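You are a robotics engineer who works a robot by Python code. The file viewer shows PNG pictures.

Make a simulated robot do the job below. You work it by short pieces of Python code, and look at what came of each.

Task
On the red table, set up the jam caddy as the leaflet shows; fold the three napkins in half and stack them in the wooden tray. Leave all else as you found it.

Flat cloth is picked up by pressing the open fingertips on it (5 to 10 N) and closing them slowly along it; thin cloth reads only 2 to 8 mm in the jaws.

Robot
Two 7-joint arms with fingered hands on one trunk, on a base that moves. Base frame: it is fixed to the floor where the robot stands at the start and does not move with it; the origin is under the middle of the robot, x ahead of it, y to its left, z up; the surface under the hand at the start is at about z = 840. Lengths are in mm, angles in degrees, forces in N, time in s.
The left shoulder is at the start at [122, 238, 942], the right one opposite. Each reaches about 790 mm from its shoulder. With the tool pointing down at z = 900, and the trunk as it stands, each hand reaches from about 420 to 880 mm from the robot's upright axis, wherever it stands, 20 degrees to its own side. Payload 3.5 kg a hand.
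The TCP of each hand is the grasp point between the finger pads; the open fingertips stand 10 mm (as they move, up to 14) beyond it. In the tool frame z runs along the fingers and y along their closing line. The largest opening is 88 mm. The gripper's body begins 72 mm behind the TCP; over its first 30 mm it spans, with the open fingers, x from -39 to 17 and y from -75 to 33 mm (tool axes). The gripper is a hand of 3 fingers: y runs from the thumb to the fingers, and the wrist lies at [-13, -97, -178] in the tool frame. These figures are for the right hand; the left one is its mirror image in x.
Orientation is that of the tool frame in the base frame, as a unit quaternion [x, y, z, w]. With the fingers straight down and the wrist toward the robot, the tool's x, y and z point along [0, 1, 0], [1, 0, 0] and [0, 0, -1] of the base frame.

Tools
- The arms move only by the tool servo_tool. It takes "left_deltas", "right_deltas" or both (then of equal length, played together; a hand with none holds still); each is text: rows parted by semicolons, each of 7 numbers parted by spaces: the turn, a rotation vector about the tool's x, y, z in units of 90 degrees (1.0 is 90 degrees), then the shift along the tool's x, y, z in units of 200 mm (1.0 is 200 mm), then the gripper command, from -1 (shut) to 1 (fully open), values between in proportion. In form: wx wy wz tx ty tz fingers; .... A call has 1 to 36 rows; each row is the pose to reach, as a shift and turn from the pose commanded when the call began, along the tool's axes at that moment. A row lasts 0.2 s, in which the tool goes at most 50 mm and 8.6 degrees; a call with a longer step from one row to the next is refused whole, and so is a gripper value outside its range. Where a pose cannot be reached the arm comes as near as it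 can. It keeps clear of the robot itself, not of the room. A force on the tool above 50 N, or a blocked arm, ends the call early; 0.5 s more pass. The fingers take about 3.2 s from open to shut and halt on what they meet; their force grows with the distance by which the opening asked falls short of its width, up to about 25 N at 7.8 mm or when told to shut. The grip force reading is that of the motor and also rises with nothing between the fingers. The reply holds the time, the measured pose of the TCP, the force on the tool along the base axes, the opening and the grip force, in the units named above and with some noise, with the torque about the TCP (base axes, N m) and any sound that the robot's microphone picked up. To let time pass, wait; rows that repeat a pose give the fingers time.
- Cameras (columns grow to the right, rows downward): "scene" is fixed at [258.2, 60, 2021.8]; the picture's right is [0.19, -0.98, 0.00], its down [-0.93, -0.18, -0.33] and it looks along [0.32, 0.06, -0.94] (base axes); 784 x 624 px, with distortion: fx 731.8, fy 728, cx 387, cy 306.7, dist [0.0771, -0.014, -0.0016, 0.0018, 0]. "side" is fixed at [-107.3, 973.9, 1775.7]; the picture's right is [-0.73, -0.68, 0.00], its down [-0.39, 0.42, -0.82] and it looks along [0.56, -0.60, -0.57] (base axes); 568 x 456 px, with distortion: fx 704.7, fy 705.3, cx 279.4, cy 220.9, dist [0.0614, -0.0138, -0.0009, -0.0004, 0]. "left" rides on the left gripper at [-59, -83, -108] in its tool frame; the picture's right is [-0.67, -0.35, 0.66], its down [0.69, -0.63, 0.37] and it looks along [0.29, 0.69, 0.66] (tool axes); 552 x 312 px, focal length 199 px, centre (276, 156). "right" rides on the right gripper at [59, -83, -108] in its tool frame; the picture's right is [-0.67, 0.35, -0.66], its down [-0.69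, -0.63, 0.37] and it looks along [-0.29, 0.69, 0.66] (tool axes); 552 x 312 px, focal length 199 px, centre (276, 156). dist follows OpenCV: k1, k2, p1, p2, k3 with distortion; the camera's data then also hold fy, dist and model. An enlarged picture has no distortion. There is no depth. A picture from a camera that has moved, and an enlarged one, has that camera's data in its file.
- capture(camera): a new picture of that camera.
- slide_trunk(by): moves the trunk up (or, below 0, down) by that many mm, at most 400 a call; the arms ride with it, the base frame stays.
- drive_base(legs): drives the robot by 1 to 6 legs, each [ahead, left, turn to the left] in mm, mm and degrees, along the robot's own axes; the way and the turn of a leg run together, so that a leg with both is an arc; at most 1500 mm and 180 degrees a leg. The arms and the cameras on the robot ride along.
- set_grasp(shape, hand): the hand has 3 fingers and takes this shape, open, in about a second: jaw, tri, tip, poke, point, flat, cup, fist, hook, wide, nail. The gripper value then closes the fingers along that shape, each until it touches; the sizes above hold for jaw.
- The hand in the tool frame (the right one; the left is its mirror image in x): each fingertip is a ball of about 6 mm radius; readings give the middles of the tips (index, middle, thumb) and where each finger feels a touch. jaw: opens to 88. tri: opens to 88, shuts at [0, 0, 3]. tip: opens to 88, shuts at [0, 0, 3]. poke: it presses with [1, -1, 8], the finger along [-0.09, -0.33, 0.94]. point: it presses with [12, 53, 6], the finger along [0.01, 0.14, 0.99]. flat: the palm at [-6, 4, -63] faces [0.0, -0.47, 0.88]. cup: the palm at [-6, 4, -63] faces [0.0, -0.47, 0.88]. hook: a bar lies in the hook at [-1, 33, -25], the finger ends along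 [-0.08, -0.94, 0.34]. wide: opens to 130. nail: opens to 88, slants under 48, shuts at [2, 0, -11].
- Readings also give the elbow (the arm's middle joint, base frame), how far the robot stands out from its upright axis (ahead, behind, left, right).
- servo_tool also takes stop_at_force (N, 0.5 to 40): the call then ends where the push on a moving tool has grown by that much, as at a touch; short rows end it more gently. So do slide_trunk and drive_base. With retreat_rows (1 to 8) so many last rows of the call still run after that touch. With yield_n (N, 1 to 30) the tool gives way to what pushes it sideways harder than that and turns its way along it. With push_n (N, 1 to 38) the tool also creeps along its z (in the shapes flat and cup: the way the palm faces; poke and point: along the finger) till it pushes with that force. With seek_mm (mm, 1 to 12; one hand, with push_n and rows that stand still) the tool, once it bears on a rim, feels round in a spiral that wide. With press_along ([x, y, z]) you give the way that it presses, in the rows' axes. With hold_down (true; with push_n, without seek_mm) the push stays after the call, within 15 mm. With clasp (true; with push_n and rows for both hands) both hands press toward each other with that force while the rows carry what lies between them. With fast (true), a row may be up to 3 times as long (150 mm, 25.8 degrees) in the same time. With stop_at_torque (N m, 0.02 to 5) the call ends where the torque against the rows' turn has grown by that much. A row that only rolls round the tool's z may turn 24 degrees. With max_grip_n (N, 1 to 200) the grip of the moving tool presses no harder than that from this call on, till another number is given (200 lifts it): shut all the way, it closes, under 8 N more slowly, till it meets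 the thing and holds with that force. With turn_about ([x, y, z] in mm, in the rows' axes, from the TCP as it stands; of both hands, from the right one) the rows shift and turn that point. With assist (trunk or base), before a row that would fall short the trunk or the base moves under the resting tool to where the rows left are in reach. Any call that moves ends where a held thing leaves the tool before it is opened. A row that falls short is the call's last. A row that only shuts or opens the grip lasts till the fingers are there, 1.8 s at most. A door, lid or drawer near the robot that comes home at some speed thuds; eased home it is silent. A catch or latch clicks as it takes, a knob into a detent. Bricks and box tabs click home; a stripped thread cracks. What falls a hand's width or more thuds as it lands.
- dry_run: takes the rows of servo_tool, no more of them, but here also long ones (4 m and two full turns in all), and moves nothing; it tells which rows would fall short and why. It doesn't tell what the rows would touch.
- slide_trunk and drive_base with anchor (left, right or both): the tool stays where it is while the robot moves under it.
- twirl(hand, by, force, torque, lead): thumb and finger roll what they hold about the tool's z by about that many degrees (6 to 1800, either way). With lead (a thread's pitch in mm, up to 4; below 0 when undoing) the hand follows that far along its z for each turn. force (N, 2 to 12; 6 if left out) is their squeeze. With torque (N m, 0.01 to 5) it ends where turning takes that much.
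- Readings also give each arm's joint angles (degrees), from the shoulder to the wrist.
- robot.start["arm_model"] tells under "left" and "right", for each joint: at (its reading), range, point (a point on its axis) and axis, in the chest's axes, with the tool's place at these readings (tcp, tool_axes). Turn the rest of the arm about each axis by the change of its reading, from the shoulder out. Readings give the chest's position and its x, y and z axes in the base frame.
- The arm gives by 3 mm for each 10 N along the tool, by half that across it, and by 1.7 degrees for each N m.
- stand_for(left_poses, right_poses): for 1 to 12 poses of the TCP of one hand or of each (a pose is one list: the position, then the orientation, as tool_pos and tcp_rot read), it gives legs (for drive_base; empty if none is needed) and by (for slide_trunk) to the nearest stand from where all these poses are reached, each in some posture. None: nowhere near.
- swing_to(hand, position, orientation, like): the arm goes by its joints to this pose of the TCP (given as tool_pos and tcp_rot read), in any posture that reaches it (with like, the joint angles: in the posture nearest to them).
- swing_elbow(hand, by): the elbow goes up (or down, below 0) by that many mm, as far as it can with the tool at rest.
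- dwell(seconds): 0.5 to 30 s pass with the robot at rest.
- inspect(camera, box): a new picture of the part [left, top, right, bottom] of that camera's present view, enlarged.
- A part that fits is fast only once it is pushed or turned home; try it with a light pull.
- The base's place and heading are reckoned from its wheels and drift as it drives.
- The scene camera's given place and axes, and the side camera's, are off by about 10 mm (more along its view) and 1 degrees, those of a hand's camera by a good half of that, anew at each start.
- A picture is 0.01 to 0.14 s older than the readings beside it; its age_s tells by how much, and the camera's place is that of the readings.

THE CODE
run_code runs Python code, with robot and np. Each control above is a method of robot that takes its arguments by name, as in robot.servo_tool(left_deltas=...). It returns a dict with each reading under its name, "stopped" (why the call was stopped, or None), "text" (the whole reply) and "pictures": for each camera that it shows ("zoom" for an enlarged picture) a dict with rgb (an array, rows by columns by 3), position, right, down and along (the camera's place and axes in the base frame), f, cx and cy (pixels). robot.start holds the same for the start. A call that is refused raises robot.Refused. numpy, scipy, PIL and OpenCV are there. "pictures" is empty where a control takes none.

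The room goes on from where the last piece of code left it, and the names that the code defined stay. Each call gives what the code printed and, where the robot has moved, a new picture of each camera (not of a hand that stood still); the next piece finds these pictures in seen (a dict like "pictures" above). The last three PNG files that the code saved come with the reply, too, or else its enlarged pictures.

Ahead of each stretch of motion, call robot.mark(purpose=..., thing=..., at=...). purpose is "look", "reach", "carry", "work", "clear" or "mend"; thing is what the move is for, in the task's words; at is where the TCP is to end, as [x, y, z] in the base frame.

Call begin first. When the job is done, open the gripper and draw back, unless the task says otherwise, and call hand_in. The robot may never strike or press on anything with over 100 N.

Request:
begin()

```text
The code runs in /workdir/runs/start0.
clock: 0.0
left_tool_pos: [415.7, 376.8, 1044.9]
left_tcp_rot: [0.708, 0.706, 0.0, 0.0]
left_wrist_force: [0.0, 0.0, 0.0]
left_moment: [0.0, 0.0, 0.0]
left_gripper_width: 87.8
left_gripper_force: 0.0
left_shape: jaw
left_fingertips: [[-4.9, 48.9, 1.8], [8.6, 48.9, 3.4], [-0.5, -49.5, 1.1]]
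left_joint angles: [-52.6, 100.8, 128.2, 112.7, 146.8, -121.3, 76.0]
left_elbow: [144.0, 524.0, 1038.0]
right_tool_pos: [540.1, 19.0, 1052.8]
right_tcp_rot: [0.707, 0.707, -0.001, 0.0]
right_wrist_force: [0.0, 0.0, 0.0]
right_moment: [0.0, 0.0, 0.0]
right_gripper_width: 87.5
right_gripper_force: 0.1
right_shape: jaw
right_fingertips: [[5.3, 48.9, 2.4], [-9.4, 50.1, 3.2], [-0.3, -50.6, 1.1]]
right_joint angles: [152.1, 44.9, -76.4, 89.1, -127.1, 118.4, -143.0]
right_elbow: [384.0, -266.0, 1153.0]
trunk travel left (down, up): [-47.0, 407.0]
robot x, y, heading: [1.4, -0.4, -0.0]
stands out: [600.0, 250.0, 600.0, 320.0]
chest position: [100.9, 1.4, 944.0]
chest axes: [[0.9059, -0.0006, -0.4235], [0.0, 1.0, -0.0015], [0.4235, 0.0013, 0.9059]]
at 0 s; pictures: scene, right, left, side
```

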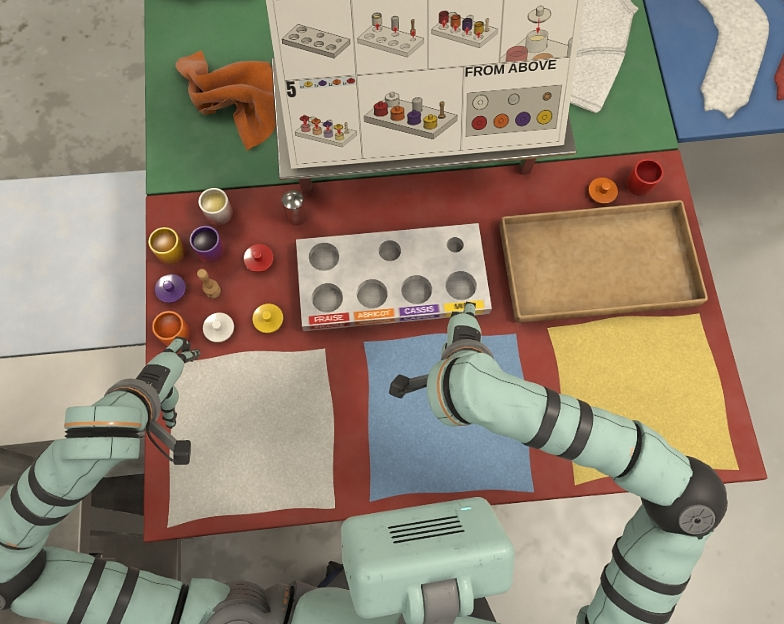

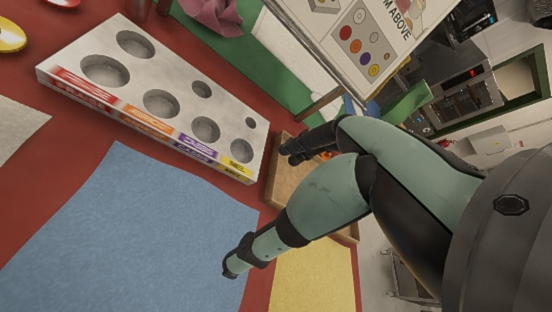

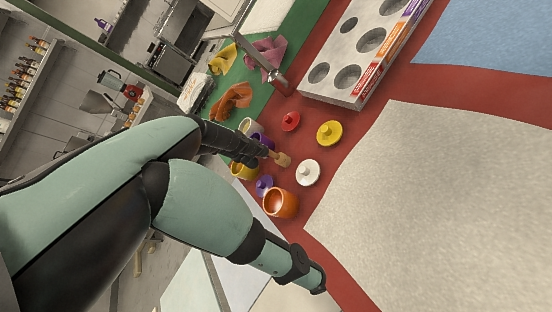

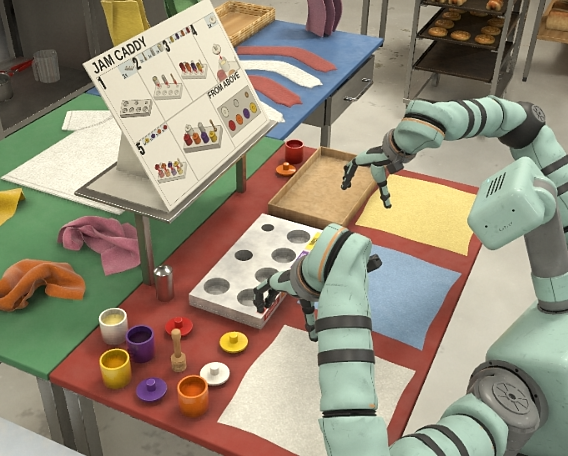

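```python
from PIL import Image
import os
def save(p,name,scale=1):
    im=Image.fromarray(p['rgb'])
    if scale!=1: im=im.resize((int(im.width*scale),int(im.height*scale)),Image.LANCZOS)
    im.save(name)
r=robot.inspect(camera='side',box=[80,0,280,220]); print(r['text'])
z=r['pictures']['zoom']; print({k:v for k,v in z.items() if k!='rgb'}, z['rgb'].shape); save(z,'a.png')
r=robot.inspect(camera='scene',box=[265,0,585,180]); save(r['pictures']['zoom'],'b.png')
r=robot.inspect(camera='scene',box=[135,170,325,360]); save(r['pictures']['zoom'],'c.png')
print(robot.start.keys())
print(robot.start['arm_model'])
```

```text
2.07 times; it has an f, cx and cy of its own
{'position': array([-107.3,  973.9, 1775.7]), 'right': array([-0.7335, -0.6796,  0.    ]), 'down': array([-0.3853,  0.4159, -0.8238]), 'along': array([ 0.5599, -0.6043, -0.5669]), 'f': 1462.0, 'cx': 489.1, 'cy': 454.8, 'age_s': 0.04} (453, 568, 3)
dict_keys(['stopped', 'text', 'clock', 'left_tool_pos', 'left_tcp_rot', 'left_wrist_force', 'left_moment', 'left_gripper_width', 'left_gripper_force', 'left_shape', 'left_fingertips', 'left_joint angles', 'left_elbow', 'right_tool_pos', 'right_tcp_rot', 'right_wrist_force', 'right_moment', 'right_gripper_width', 'right_gripper_force', 'right_shape', 'right_fingertips', 'right_joint angles', 'right_elbow', 'trunk travel left (down, up)', 'robot x, y, heading', 'stands out', 'chest position', 'chest axes', 'pictures', 'arm_model'])
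{'left': {'at': [-52.57, 100.78, 128.16, 112.67, 146.83, -121.31, 75.97], 'range': [[-66.0, 170.0], [-23.0, 147.0], [-147.0, 147.0], [2.0, 144.0], [-164.0, 164.0], [-164.0, 164.0], [-172.0, 172.0]], 'point': [[35.4, 171.6, 0.1], [19.5, 236.7, 7.6], [11.4, 324.2, 28.3], [-0.7, 522.7, 104.2], [23.1, 495.0, 192.9], [73.0, 386.0, 345.9], [121.7, 386.1, 320.3]], 'axis': [[0.0019, -0.9549, -0.2968], [0.6111, 0.2361, -0.7556], [0.0903, -0.9691, -0.2297], [0.9664, 0.141, -0.215], [-0.257, 0.5605, -0.7873], [-0.8335, -0.2085, -0.5117], [-0.8853, -0.0015, 0.4651]], 'slides': [False, False, False, False, False, False, False], 'tcp': [236.6, 373.7, 226.5], 'tool_axes': [[-0.0001, 1.0, 0.003], [0.9042, -0.0012, 0.4271], [0.4271, 0.0027, -0.9042]]}, 'right': {'at': [152.14, 44.95, -76.44, 89.11, -127.15, 118.45, -142.99], 'range': [[-66.0, 170.0], [-23.0, 147.0], [-147.0, 147.0], [2.0, 144.0], [-164.0, 164.0], [-164.0, 164.0], [-172.0, 172.0]], 'point': [[35.6, -174.4, -0.4], [44.8, -230.7, 35.4], [81.8, -250.1, 115.5], [168.3, -267.3, 309.2], [180.9, -185.3, 357.4], [182.7, 3.0, 405.5], [231.3, 3.0, 379.9]], 'axis': [[-0.0007, -0.9557, 0.2942], [0.8861, -0.137, -0.4428], [0.4098, -0.2147, 0.8866], [-0.9122, -0.0936, 0.399], [0.009, 0.9688, 0.2479], [0.1987, 0.692, -0.694], [0.8844, 0.0007, -0.4668]], 'slides': [False, False, False, False, False, False, False], 'tcp': [346.0, 15.8, 285.8], 'tool_axes': [[-0.0004, 1.0, 0.0006], [0.905, 0.0001, 0.4254], [0.4254, 0.0008, -0.905]]}}
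at 0 s; pictures: a.png, b.png, c.png
```

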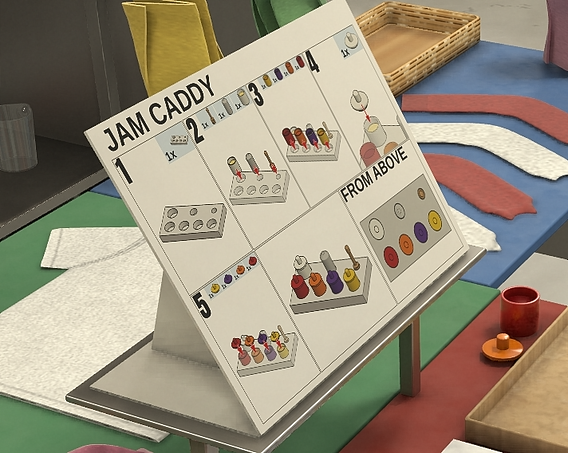

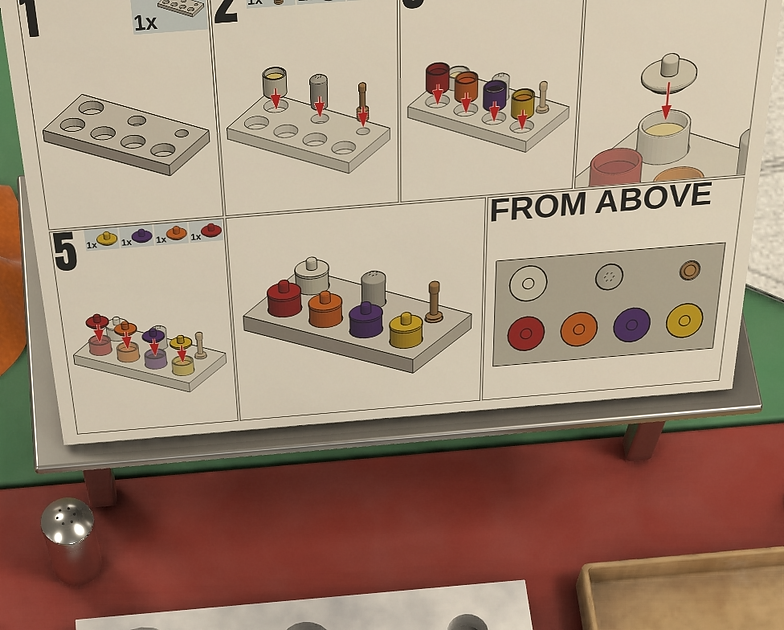

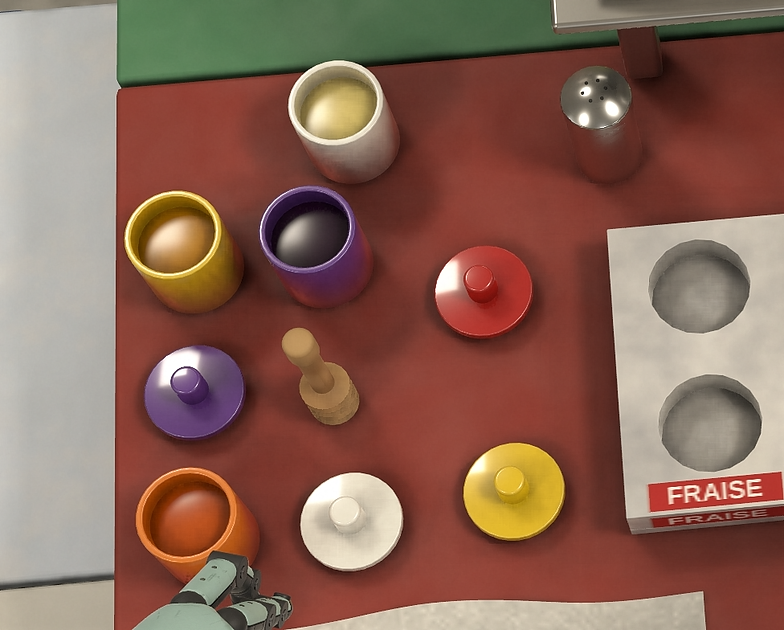

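```python
r=robot.inspect(camera='side',box=[150,20,260,110]); save(r['pictures']['zoom'],'a.png',1.5)
r=robot.inspect(camera='side',box=[100,50,210,140]); save(r['pictures']['zoom'],'b.png',1.5)
r=robot.inspect(camera='scene',box=[345,0,485,90]); save(r['pictures']['zoom'],'c.png')
```

```text
at 0 s; pictures: a.png, b.png, c.png
```

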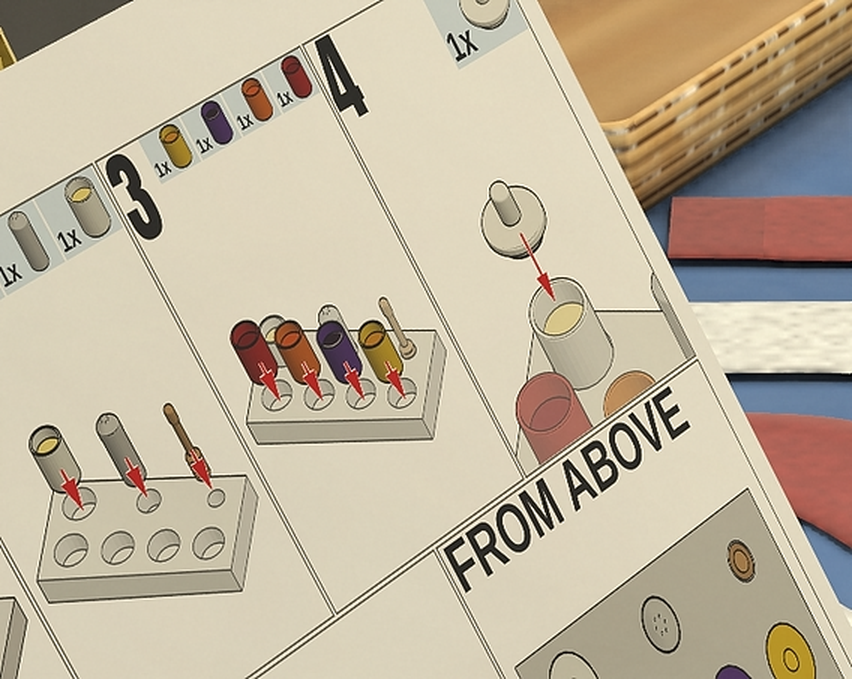

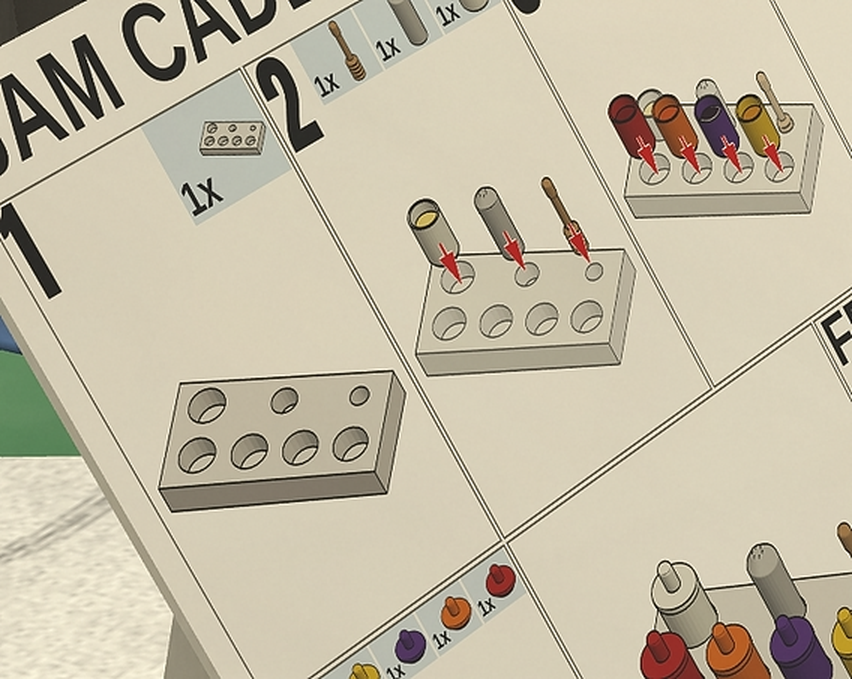

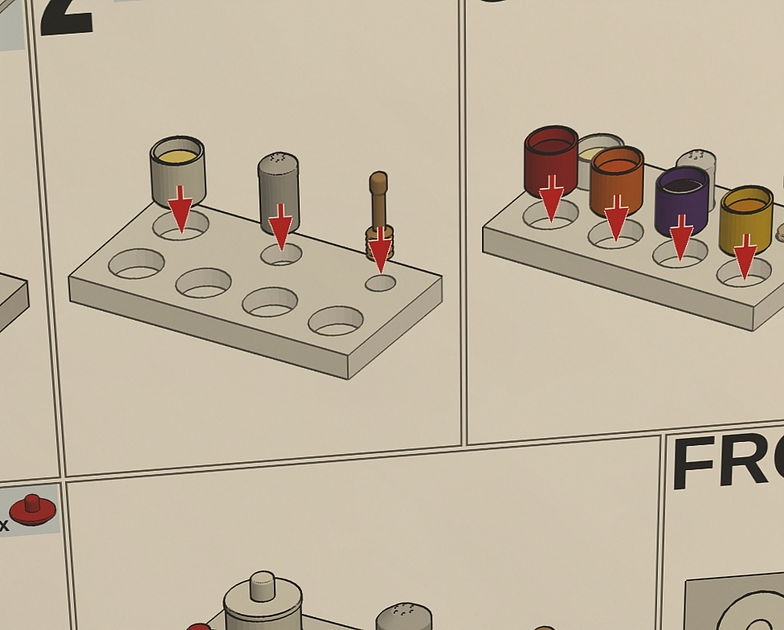

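```python
r=robot.inspect(camera='side',box=[80,255,260,425]); save(r['pictures']['zoom'],'a.png',1.5)
r=robot.inspect(camera='scene',box=[490,140,730,340]); save(r['pictures']['zoom'],'b.png',1.3)
r=robot.inspect(camera='scene',box=[285,190,505,340]); save(r['pictures']['zoom'],'c.png',1.3)
```

```text
at 0 s; pictures: a.png, b.png, c.png
```

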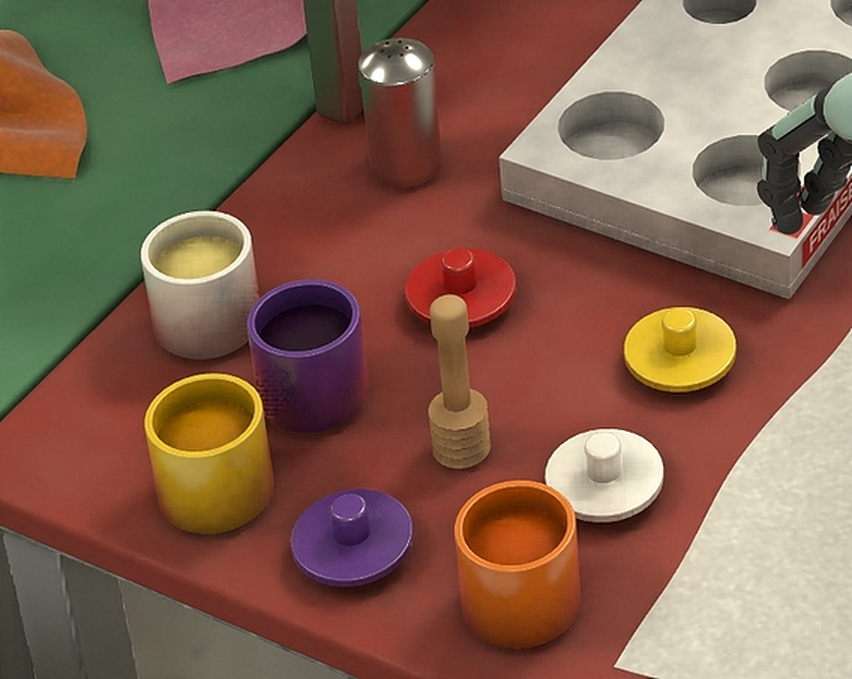

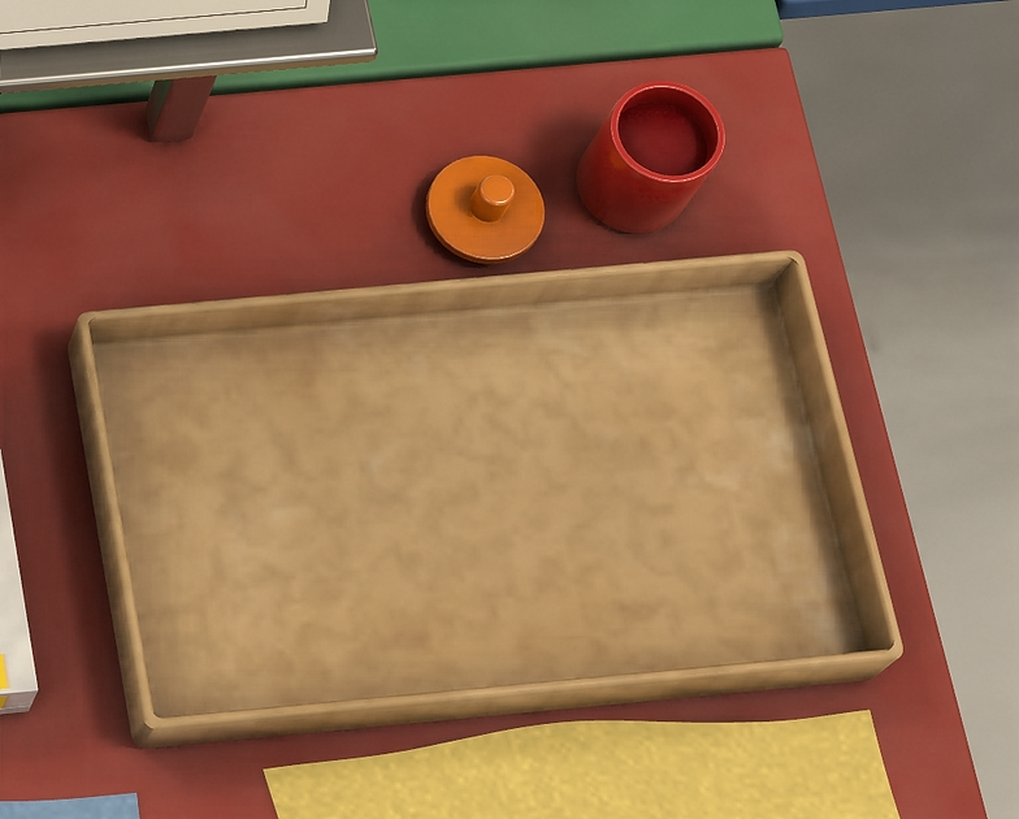

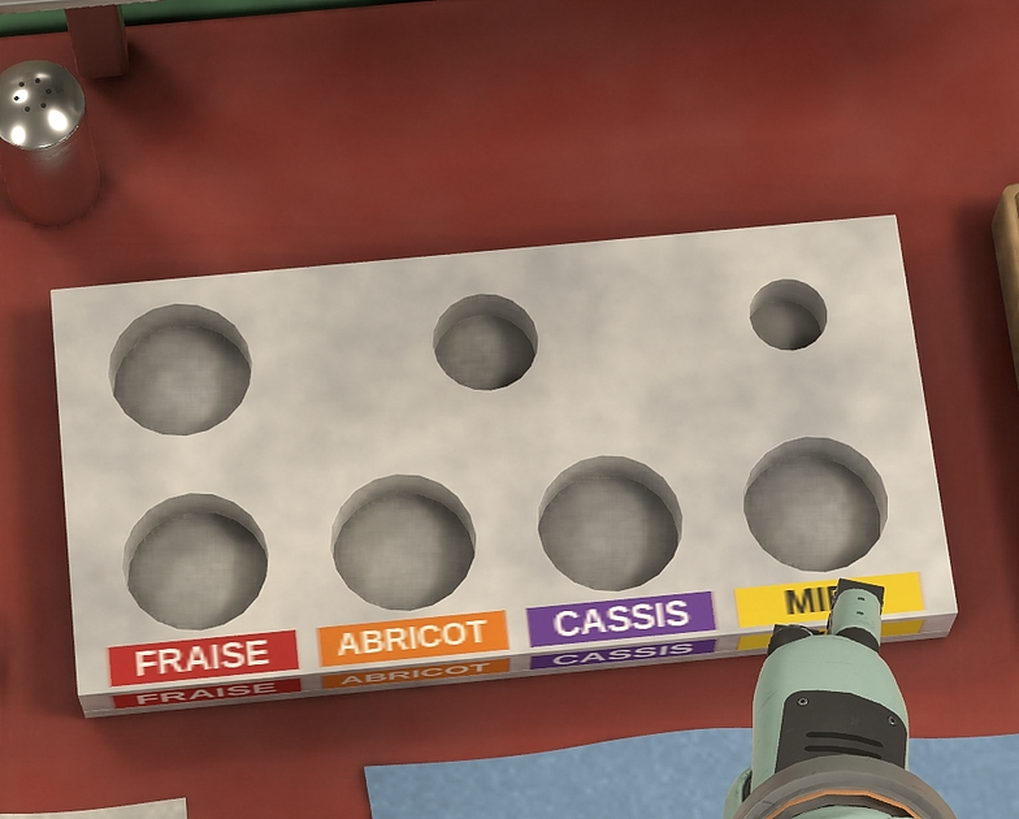

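```python
import cv2, json
from scipy.spatial.transform import Rotation as Rot
from scipy.optimize import least_squares
np.set_printoptions(precision=1,suppress=True,linewidth=160)
S0=robot.start['pictures']
for k,p in S0.items(): print(k,{a:(np.round(b,4).tolist() if isinstance(b,np.ndarray) else b) for a,b in p.items() if a!='rgb'})
def camR(p):
    R=np.array([p['right'],p['down'],p['along']],float)
    u,s,vt=np.linalg.svd(R); return u@vt
def Kof(p): return np.array([[p['f'],0,p['cx']],[0,p.get('fy',p['f']),p['cy']],[0,0,1.]])
def ray(p,uv):
    uv=np.array(uv,float).reshape(-1,1,2)
    d=p.get('dist',None)
    n=cv2.undistortPoints(uv,Kof(p),np.array(d,float) if d is not None else None).reshape(-1,2)
    v=np.c_[n,np.ones(len(n))]@camR(p)
    return v/np.linalg.norm(v,axis=1)[:,None]
def onz(p,uv,z):
    v=ray(p,uv); o=np.array(p['position'],float)
    r=o+v*((z-o[2])/v[:,2])[:,None]
    return r[0] if len(r)==1 else r
def proj(p,X):
    X=np.array(X,float).reshape(-1,3)
    c=(X-np.array(p['position']))@camR(p).T
    d=p.get('dist',None)
    uv,_=cv2.projectPoints(c,np.zeros(3),np.zeros(3),Kof(p),np.array(d,float) if d is not None else None)
    uv=uv.reshape(-1,2)
    return uv[0] if len(uv)==1 else uv
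def tri(obs):
    A=np.zeros((3,3));b=np.zeros(3)
    for p,uv in obs:
        v=ray(p,uv)[0];M=np.eye(3)-np.outer(v,v);A+=M;b+=M@np.array(p['position'])
    X=np.linalg.solve(A,b)
    return X,[round(float(np.linalg.norm(np.cross(X-np.array(p['position']),ray(p,uv)[0]))),1) for p,uv in obs]
sc=S0['scene'];sd=S0['side']
for n,uv in dict(tabFL=(146,196),tabFR=(681,151),tabNR=(766,479),tabNL=(145,541),w1=(325,349),w2=(335,507),w3=(167,527),b1=(364,341),b2=(517,333),b3=(535,491),b4=(369,501),y1=(548,328),y2=(699,314),y3=(739,469),y4=(575,484)).items():
    print(n,onz(sc,uv,840))
print(tri([(sc,(146,196)),(sd,(50,377))]))
print(tri([(sc,(325,349)),(sd,(284,324))]))
print(tri([(sc,(296.5,239)),(sd,(189,293))]))
print(tri([(sc,(739,469)),(sd,(467,255))]))
```

```text
scene {'position': [258.2, 60.0, 2021.8], 'right': [0.1889, -0.982, 0.0], 'down': [-0.9277, -0.1784, -0.328], 'along': [0.3221, 0.0619, -0.9447], 'f': 731.8, 'cx': 387.0, 'cy': 306.7, 'fy': 728.0, 'dist': [0.0771, -0.014, -0.0016, 0.0018, 0.0], 'model': 'radial', 'age_s': 0.041}
right {'position': [455.7, 77.1, 1159.7], 'right': [0.3502, -0.6681, 0.6564], 'down': [-0.6298, -0.6868, -0.363], 'along': [0.6934, -0.2862, -0.6613], 'f': 199.4, 'cx': 276.0, 'cy': 156.0, 'age_s': 0.028}
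left {'position': [332.1, 318.4, 1152.5], 'right': [-0.349, -0.6698, -0.6554], 'down': [-0.629, 0.6859, -0.366], 'along': [0.6948, 0.2845, -0.6606], 'f': 199.4, 'cx': 276.0, 'cy': 156.0, 'age_s': 0.03}
side {'position': [-107.3, 973.9, 1775.7], 'right': [-0.7335, -0.6796, 0.0], 'down': [-0.3853, 0.4159, -0.8238], 'along': [0.5599, -0.6043, -0.5669], 'f': 704.7, 'cx': 279.4, 'cy': 220.9, 'fy': 705.3, 'dist': [0.0614, -0.0138, -0.0009, -0.0004, 0.0], 'model': 'radial', 'age_s': 0.04}
tabFL [786.2 600.5 840. ]
tabFR [1056.3 -328.9  840. ]
tabNR [ 492.8 -490.9  840. ]
tabNL [219.2 427.3 840. ]
w1 [567.5 225.2 840. ]
w2 [320.6 154.4 840. ]
w3 [244.6 400.8 840. ]
b1 [593.5 163.9 840. ]
b2 [656.1 -86.3 840. ]
b3 [ 404.  -146.9  840. ]
b4 [339.3 104.3 840. ]
y1 [ 674.8 -136.   840. ]
y2 [ 746.8 -379.1  840. ]
y3 [ 500.  -450.9  840. ]
y4 [ 426.8 -206.5  840. ]
(array([789.4, 603.7, 833.5]), [0.3, 0.3])
(array([570. , 226.5, 839. ]), [2.4, 2.4])
(array([745.3, 312.9, 869.7]), [2.2, 2.2])
(array([ 572.8, -565.6,  559.2]), [16.7, 16.7])
at 0 s; pictures: none, as the robot has not moved
```

```python
def zoom(cam,box):
    return robot.inspect(camera=cam,box=[float(b) for b in box])['pictures']['zoom']
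def grid(p,name,scale=1,step=50,pts=None):
    im=cv2.resize(p['rgb'],None,fx=scale,fy=scale,interpolation=cv2.INTER_CUBIC).copy()
    H,W=p['rgb'].shape[:2]
    if step:
      for x in range(0,W,step):
        X=int((x+.5)*scale); cv2.line(im,(X,0),(X,6),(0,255,255),1); cv2.putText(im,str(x),(X+2,16),0,0.35,(0,255,255),1)
      for y in range(0,H,step):
        Y=int((y+.5)*scale); cv2.line(im,(0,Y),(6,Y),(0,255,255),1); cv2.putText(im,str(y),(8,Y+4),0,0.35,(0,255,255),1)
    if pts is not None:
        for uv in np.atleast_2d(pts):
            cv2.circle(im,(int(round(((uv[0]+.5)*scale-.5)*16)),int(round(((uv[1]+.5)*scale-.5)*16))),20,(0,255,0),-1,cv2.LINE_AA,4)
    Image.fromarray(im).save(name)
ZL=zoom('left',[210,0,430,230]); ZR=zoom('right',[20,0,300,200]); ZS=zoom('side',[180,200,330,335])
for z in (ZL,ZR,ZS): print(z['rgb'].shape,z['f'],z['cx'],z['cy'])
grid(ZL,'a.png',2);grid(ZR,'b.png',2);grid(ZS,'c.png',2)
```

```text
(312, 552, 3) 270.5 216.3 211.6
(312, 552, 3) 311.1 430.6 243.4
(453, 568, 3) 2370.9 365.8 70.1
at 0 s; pictures: a.png, b.png, c.png
```

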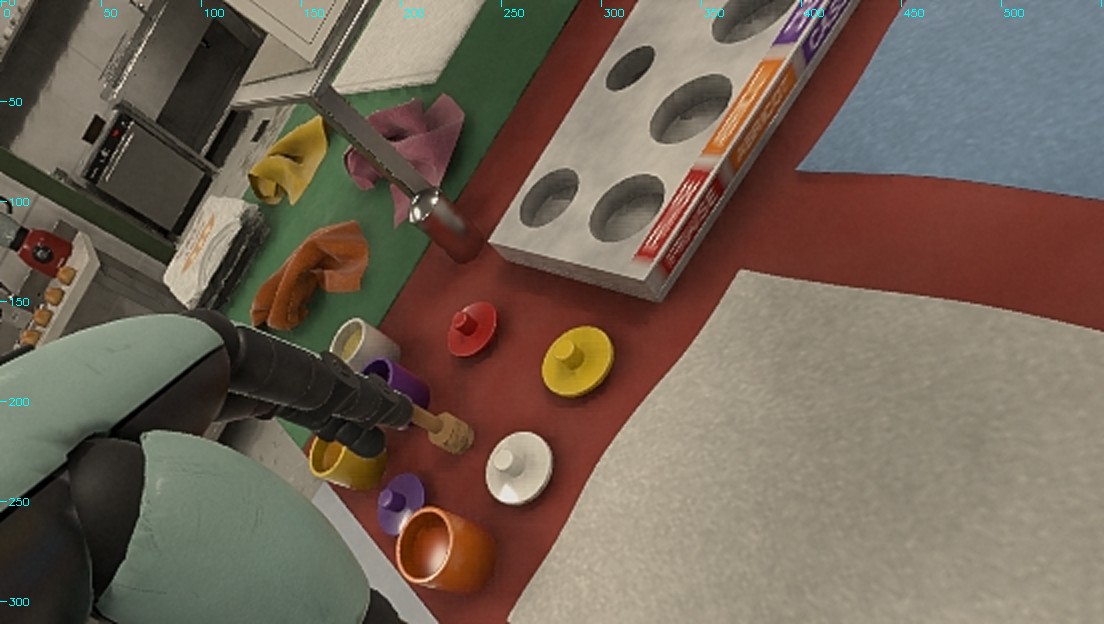

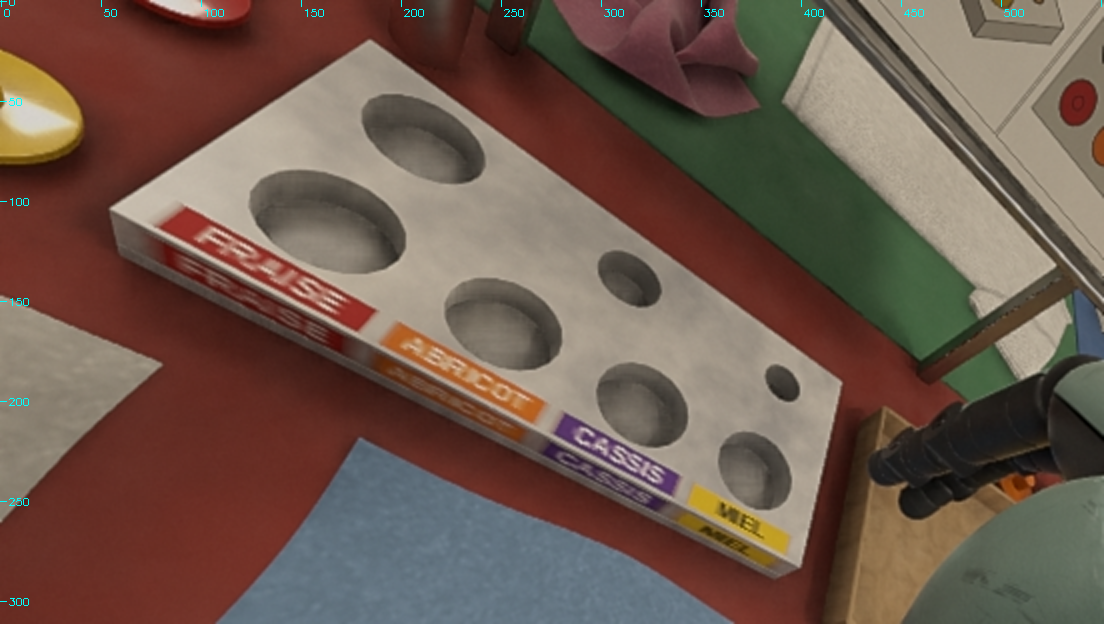

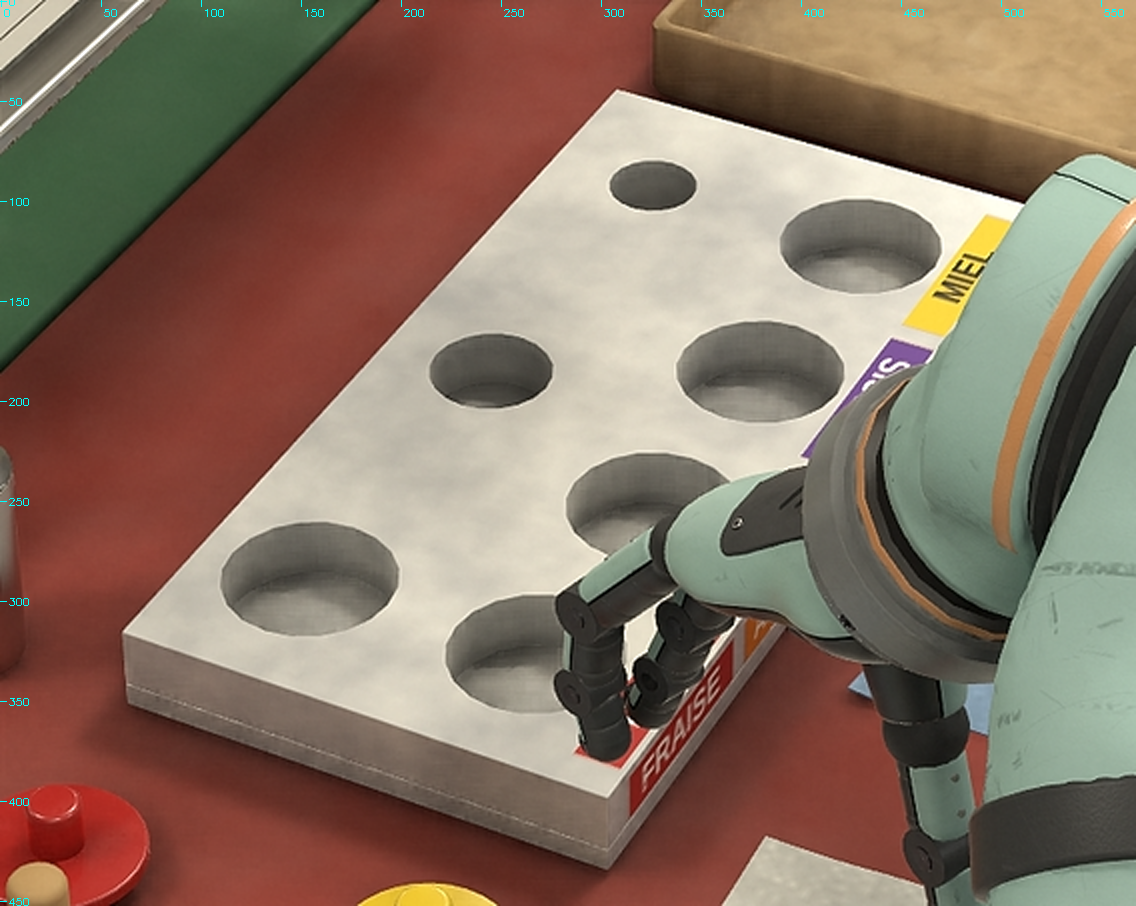

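```python
from scipy.ndimage import map_coordinates, gaussian_filter
CAL={c:np.zeros(6) for c in ('scene','side','left','right')}
def meta(p,cam):
    q={k:v for k,v in p.items()}; q['cam']=cam; return q
def C(p,cal=None):
    c=(cal or CAL)[p['cam']]; R=camR(p)
    R2=Rot.from_rotvec(np.radians(c[:3])).as_matrix()@R
    q=dict(p); q['right'],q['down'],q['along']=R2; q['position']=np.array(p['position'],float)+R.T@c[3:]
    return q
def cap(cam): return meta(robot.capture(camera=cam)['pictures'][cam],cam)
FULL={k:meta(v,k) for k,v in S0.items()}
def zoomat(cam,X,half_mm,full=None):
    p=C(full or FULL[cam]); uv=proj(p,X); d=np.dot(np.array(X)-p['position'],p['along'])
    H,W=p['rgb'].shape[:2]
    h=max(half_mm*p['f']/d,H/12); w=h*W/H
    u=np.clip(uv[0],w,W-w) if 2*w<W else W/2; v=np.clip(uv[1],h,H-h) if 2*h<H else H/2
    return meta(zoom(cam,[max(u-w,0),max(v-h,0),min(u+w,W),min(v+h,H)]),cam)
def circ(Cn,r,n=72,a0=0,a1=360):
    a=np.radians(np.linspace(a0,a1,n,endpoint=False)); return np.c_[Cn[0]+r*np.cos(a),Cn[1]+r*np.sin(a),np.full(n,Cn[2])]
def edges(p,Cn,r,search=6,n=72,mode='abs',thr=4,sig=0.8):
    q=C(p); P=proj(q,circ(Cn,r,n))-0.5; 
    T=np.roll(P,-1,0)-np.roll(P,1,0); N=np.c_[T[:,1],-T[:,0]]; N/=np.linalg.norm(N,axis=1)[:,None]
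    N*=np.sign(np.sum(N*(P-P.mean(0)),1))[:,None]
    im=gaussian_filter(p['rgb'].astype(float),(sig,sig,0)); s=np.arange(-search,search+.01,0.25); out=[]
    H,W=im.shape[:2]
    for a,b in zip(P,N):
        xy=a+s[:,None]*b
        if xy.min()<1 or xy[:,0].max()>W-2 or xy[:,1].max()>H-2: continue
        pr=np.stack([map_coordinates(im[...,c],[xy[:,1],xy[:,0]],order=1) for c in range(3)],1)
        g=np.gradient(gaussian_filter(pr,(2,0)),0.25,axis=0)
        g=np.linalg.norm(g,axis=1)/1.732 if mode=='abs' else (g.mean(1) if mode=='up' else -g.mean(1))
        i=np.argmax(g)
        if g[i]>thr and 0<i<len(s)-1: out.append(xy[i]+0.5)
    return np.array(out)
def fit1(p,E,Cn,r,fixr=False):
    XY=np.atleast_2d(onz(C(p),E,Cn[2]))[:,:2]
    f=lambda x:np.linalg.norm(XY-x[:2],axis=1)-(r if fixr else x[2])
    s=least_squares(f,[Cn[0],Cn[1],r],loss='cauchy',f_scale=0.3)
    return np.array([s.x[0],s.x[1],Cn[2]]),s.x[2],f(s.x)
def fitc(p,Cn,r,searches=(14,6,3),mode='abs',tol=0.6,fixr=False):
    for se in searches:
        E=edges(p,Cn,r,se,mode=mode); Cn,r2,res=fit1(p,E,Cn,r,fixr); r=r if fixr else r2
    return Cn,r,E[np.abs(res)<tol]
def mosaic(ims,name,cols=4,w=300):
    ims=[cv2.resize(i,(w,int(w*0.8)),interpolation=cv2.INTER_AREA) if i.shape[0]/i.shape[1]>0.7 else cv2.copyMakeBorder(cv2.resize(i,(w,int(w*i.shape[0]/i.shape[1]))),0,int(w*0.8)-int(w*i.shape[0]/i.shape[1]),0,0,0) for i in ims]
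    while len(ims)%cols: ims.append(np.zeros_like(ims[0]))
    Image.fromarray(np.vstack([np.hstack(ims[i:i+cols]) for i in range(0,len(ims),cols)])).save(name)
def dots(p,E,col=(0,255,0),im=None,rad=24):
    im=p['rgb'].copy() if im is None else im
    for uv in np.atleast_2d(E):
        if np.all(np.abs(uv)<5000): cv2.circle(im,(int(round((uv[0]-.5)*16)),int(round((uv[1]-.5)*16))),rad,col,-1,cv2.LINE_AA,4)
    return im
ZL['cam']='left';ZR['cam']='right';ZS['cam']='side'
sc=FULL['scene'];sd=FULL['side']
hp=dict(hW=(323.7,256.5),hS=(389.8,250.5),hD=(455.3,244.7),hR=(327.3,297.8),hO=(372,293.8),hP=(416.5,289.7),hY=(460.8,285.5))
hr=dict(hW=25,hS=18,hD=13,hR=25,hO=25,hP=25,hY=25)
init={'side':{'hW':(310,578),'hS':(491,371),'hD':(653,185),'hP':(760,371),'hY':(860,246),'hO':(650,508),'hR':(535,653)},
      'right':{'hW':(423,139),'hS':(630,279),'hD':(783,383),'hR':(327,221),'hO':(503,324),'hP':(642,405),'hY':(755,470)},
      'left':{'hW':(549,198),'hS':(630,68),'hR':(627,207),'hO':(690,108)}}
ZZ={'side':ZS,'right':ZR,'left':ZL}
COBS=[];ims=[]
for cam in ('scene','side','right','left'):
    for h in hp:
        if cam=='scene': X=onz(sc,hp[h],868)
        elif h in init[cam]: X=onz(ZZ[cam],np.array(init[cam][h])/2,868)
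        else: continue
        z=zoomat(cam,X,40); Cn,r,E=fitc(z,X,hr[h],mode='up',searches=(14,8,4))
        print(cam,h,Cn,round(r,2),len(E)); COBS.append((h,z,E)); ims.append(dots(z,E,rad=40))
mosaic(ims,'a.png',cols=5,w=260)
```

```text
scene hW [720.8 258.7 868. ] 26.25 71
scene hS [752.8 150.4 868. ] 19.32 72
scene hD [784.8  42.2 868. ] 14.39 72
scene hR [648.5 237.  868. ] 26.23 72
scene hO [670.  164.7 868. ] 26.2 70
scene hP [691.3  92.6 868. ] 26.17 71
scene hY [712.6  20.6 868. ] 26.14 69
side hW [724.8 260.6 868. ] 26.45 72
side hS [757.7 152.  868. ] 19.46 72
side hD [790.3  43.7 868. ] 14.49 72
side hR [651.5 238.8 868. ] 26.47 47
side hO [673.5 166.7 868. ] 26.29 44
side hP [695.2  94.5 868. ] 26.37 72
side hY [717.   22.3 868. ] 26.4 72
right hW [710.3 256.3 868. ] 26.25 72
right hS [743.8 148.2 868. ] 19.39 72
right hD [777.6  39.5 868. ] 14.44 72
right hR [637.9 234.3 868. ] 26.3 72
right hO [660.2 162.2 868. ] 26.27 72
right hP [682.5  89.9 868. ] 26.29 72
right hY [704.9  17.4 868. ] 26.35 72
left hW [719.3 255.2 868. ] 27.45 72
left hS [754.7 141.9 868. ] 20.27 72
left hR [643.8 232.3 868. ] 27.42 72
left hO [667.2 156.9 868. ] 27.47 72
at 0 s; pictures: a.png
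```

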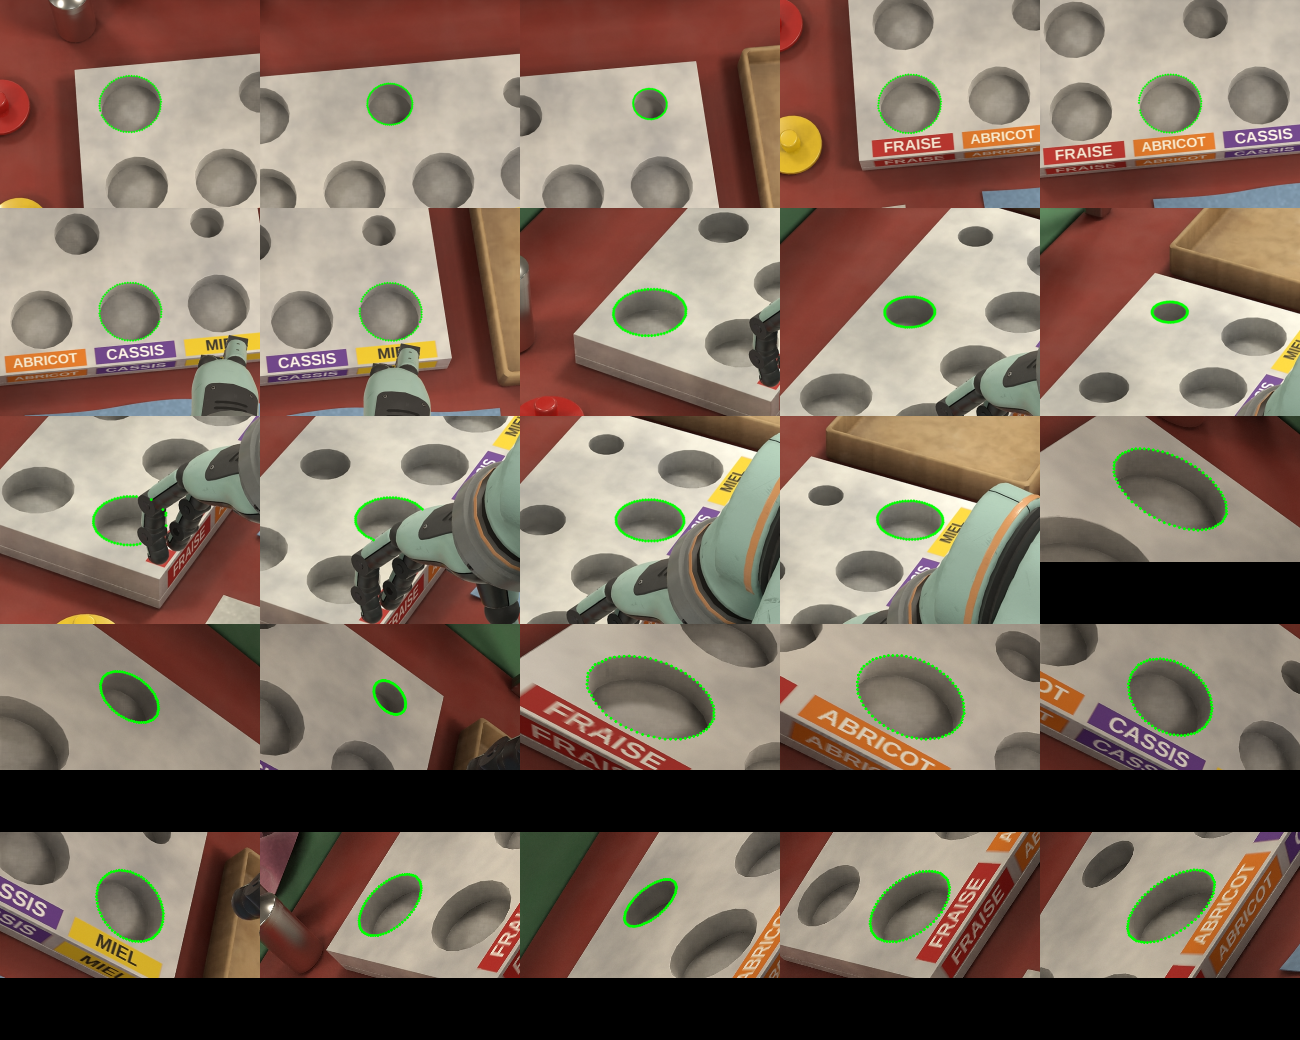

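```python
ST=robot.start
def Rq(q): return Rot.from_quat(q).as_matrix()
def tips(r,h): return np.array(r[h+'_tool_pos'])+np.array(r[h+'_fingertips'])@Rq(r[h+'_tcp_rot']).T
TZ={}
ims=[]
for cam,h,idx in (('side','left',[0,1]),('side','left',[2]),('side','right',[0,1]),('side','right',[2]),('scene','left',[0,1,2]),('scene','right',[0,1]),('left','left',[0,1]),('left','left',[2]),('right','right',[0,1]),('right','right',[2])):
    T=tips(ST,h)[idx]; z=zoomat(cam,T.mean(0),20); TZ[(cam,h,idx[0])]=z
    im=z['rgb'].copy(); q=C(z)
    for t in T:
        uv=proj(q,t); rr=6*q['f']/np.dot(t-q['position'],q['along'])
        cv2.circle(im,(int(uv[0]),int(uv[1])),int(rr),(0,255,0),1,cv2.LINE_AA)
        print(cam,h,uv,round(rr,1),im.shape)
    ims.append(im)
Image.fromarray(np.vstack([np.hstack(ims[0:2]),np.hstack(ims[2:4])])).save('a.png')
Image.fromarray(np.hstack(ims[4:6])).save('b.png')
Image.fromarray(np.vstack([np.hstack(ims[6:8]),np.hstack(ims[8:10])])).save('c.png')
```

```text
side left [301.5 212.1] 23.0 (453, 568, 3)
side left [265.8 242.2] 23.2 (453, 568, 3)
side left [283.9 226.9] 24.3 (453, 568, 3)
side right [271.7 234.8] 18.4 (453, 568, 3)
side right [296.4 218.2] 18.2 (453, 568, 3)
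side right [284.8 226.6] 19.1 (453, 568, 3)
scene left [454.9 181.2] 26.3 (630, 784, 3)
scene left [399.7 172.1] 26.2 (630, 784, 3)
scene left [311.7 599.8] 27.1 (630, 784, 3)
scene right [361.5 311.2] 25.9 (630, 784, 3)
scene right [424.6 318.8] 25.9 (630, 784, 3)
left left [301.1 122.9] 40.0 (312, 552, 3)
left left [251.  187.8] 38.9 (312, 552, 3)
left left [276.  156.1] 46.8 (312, 552, 3)
right right [245.2 124. ] 39.9 (312, 552, 3)
right right [306.  187.7] 38.7 (312, 552, 3)
right right [276.1 156. ] 46.7 (312, 552, 3)
at 0 s; pictures: a.png, b.png, c.png
```

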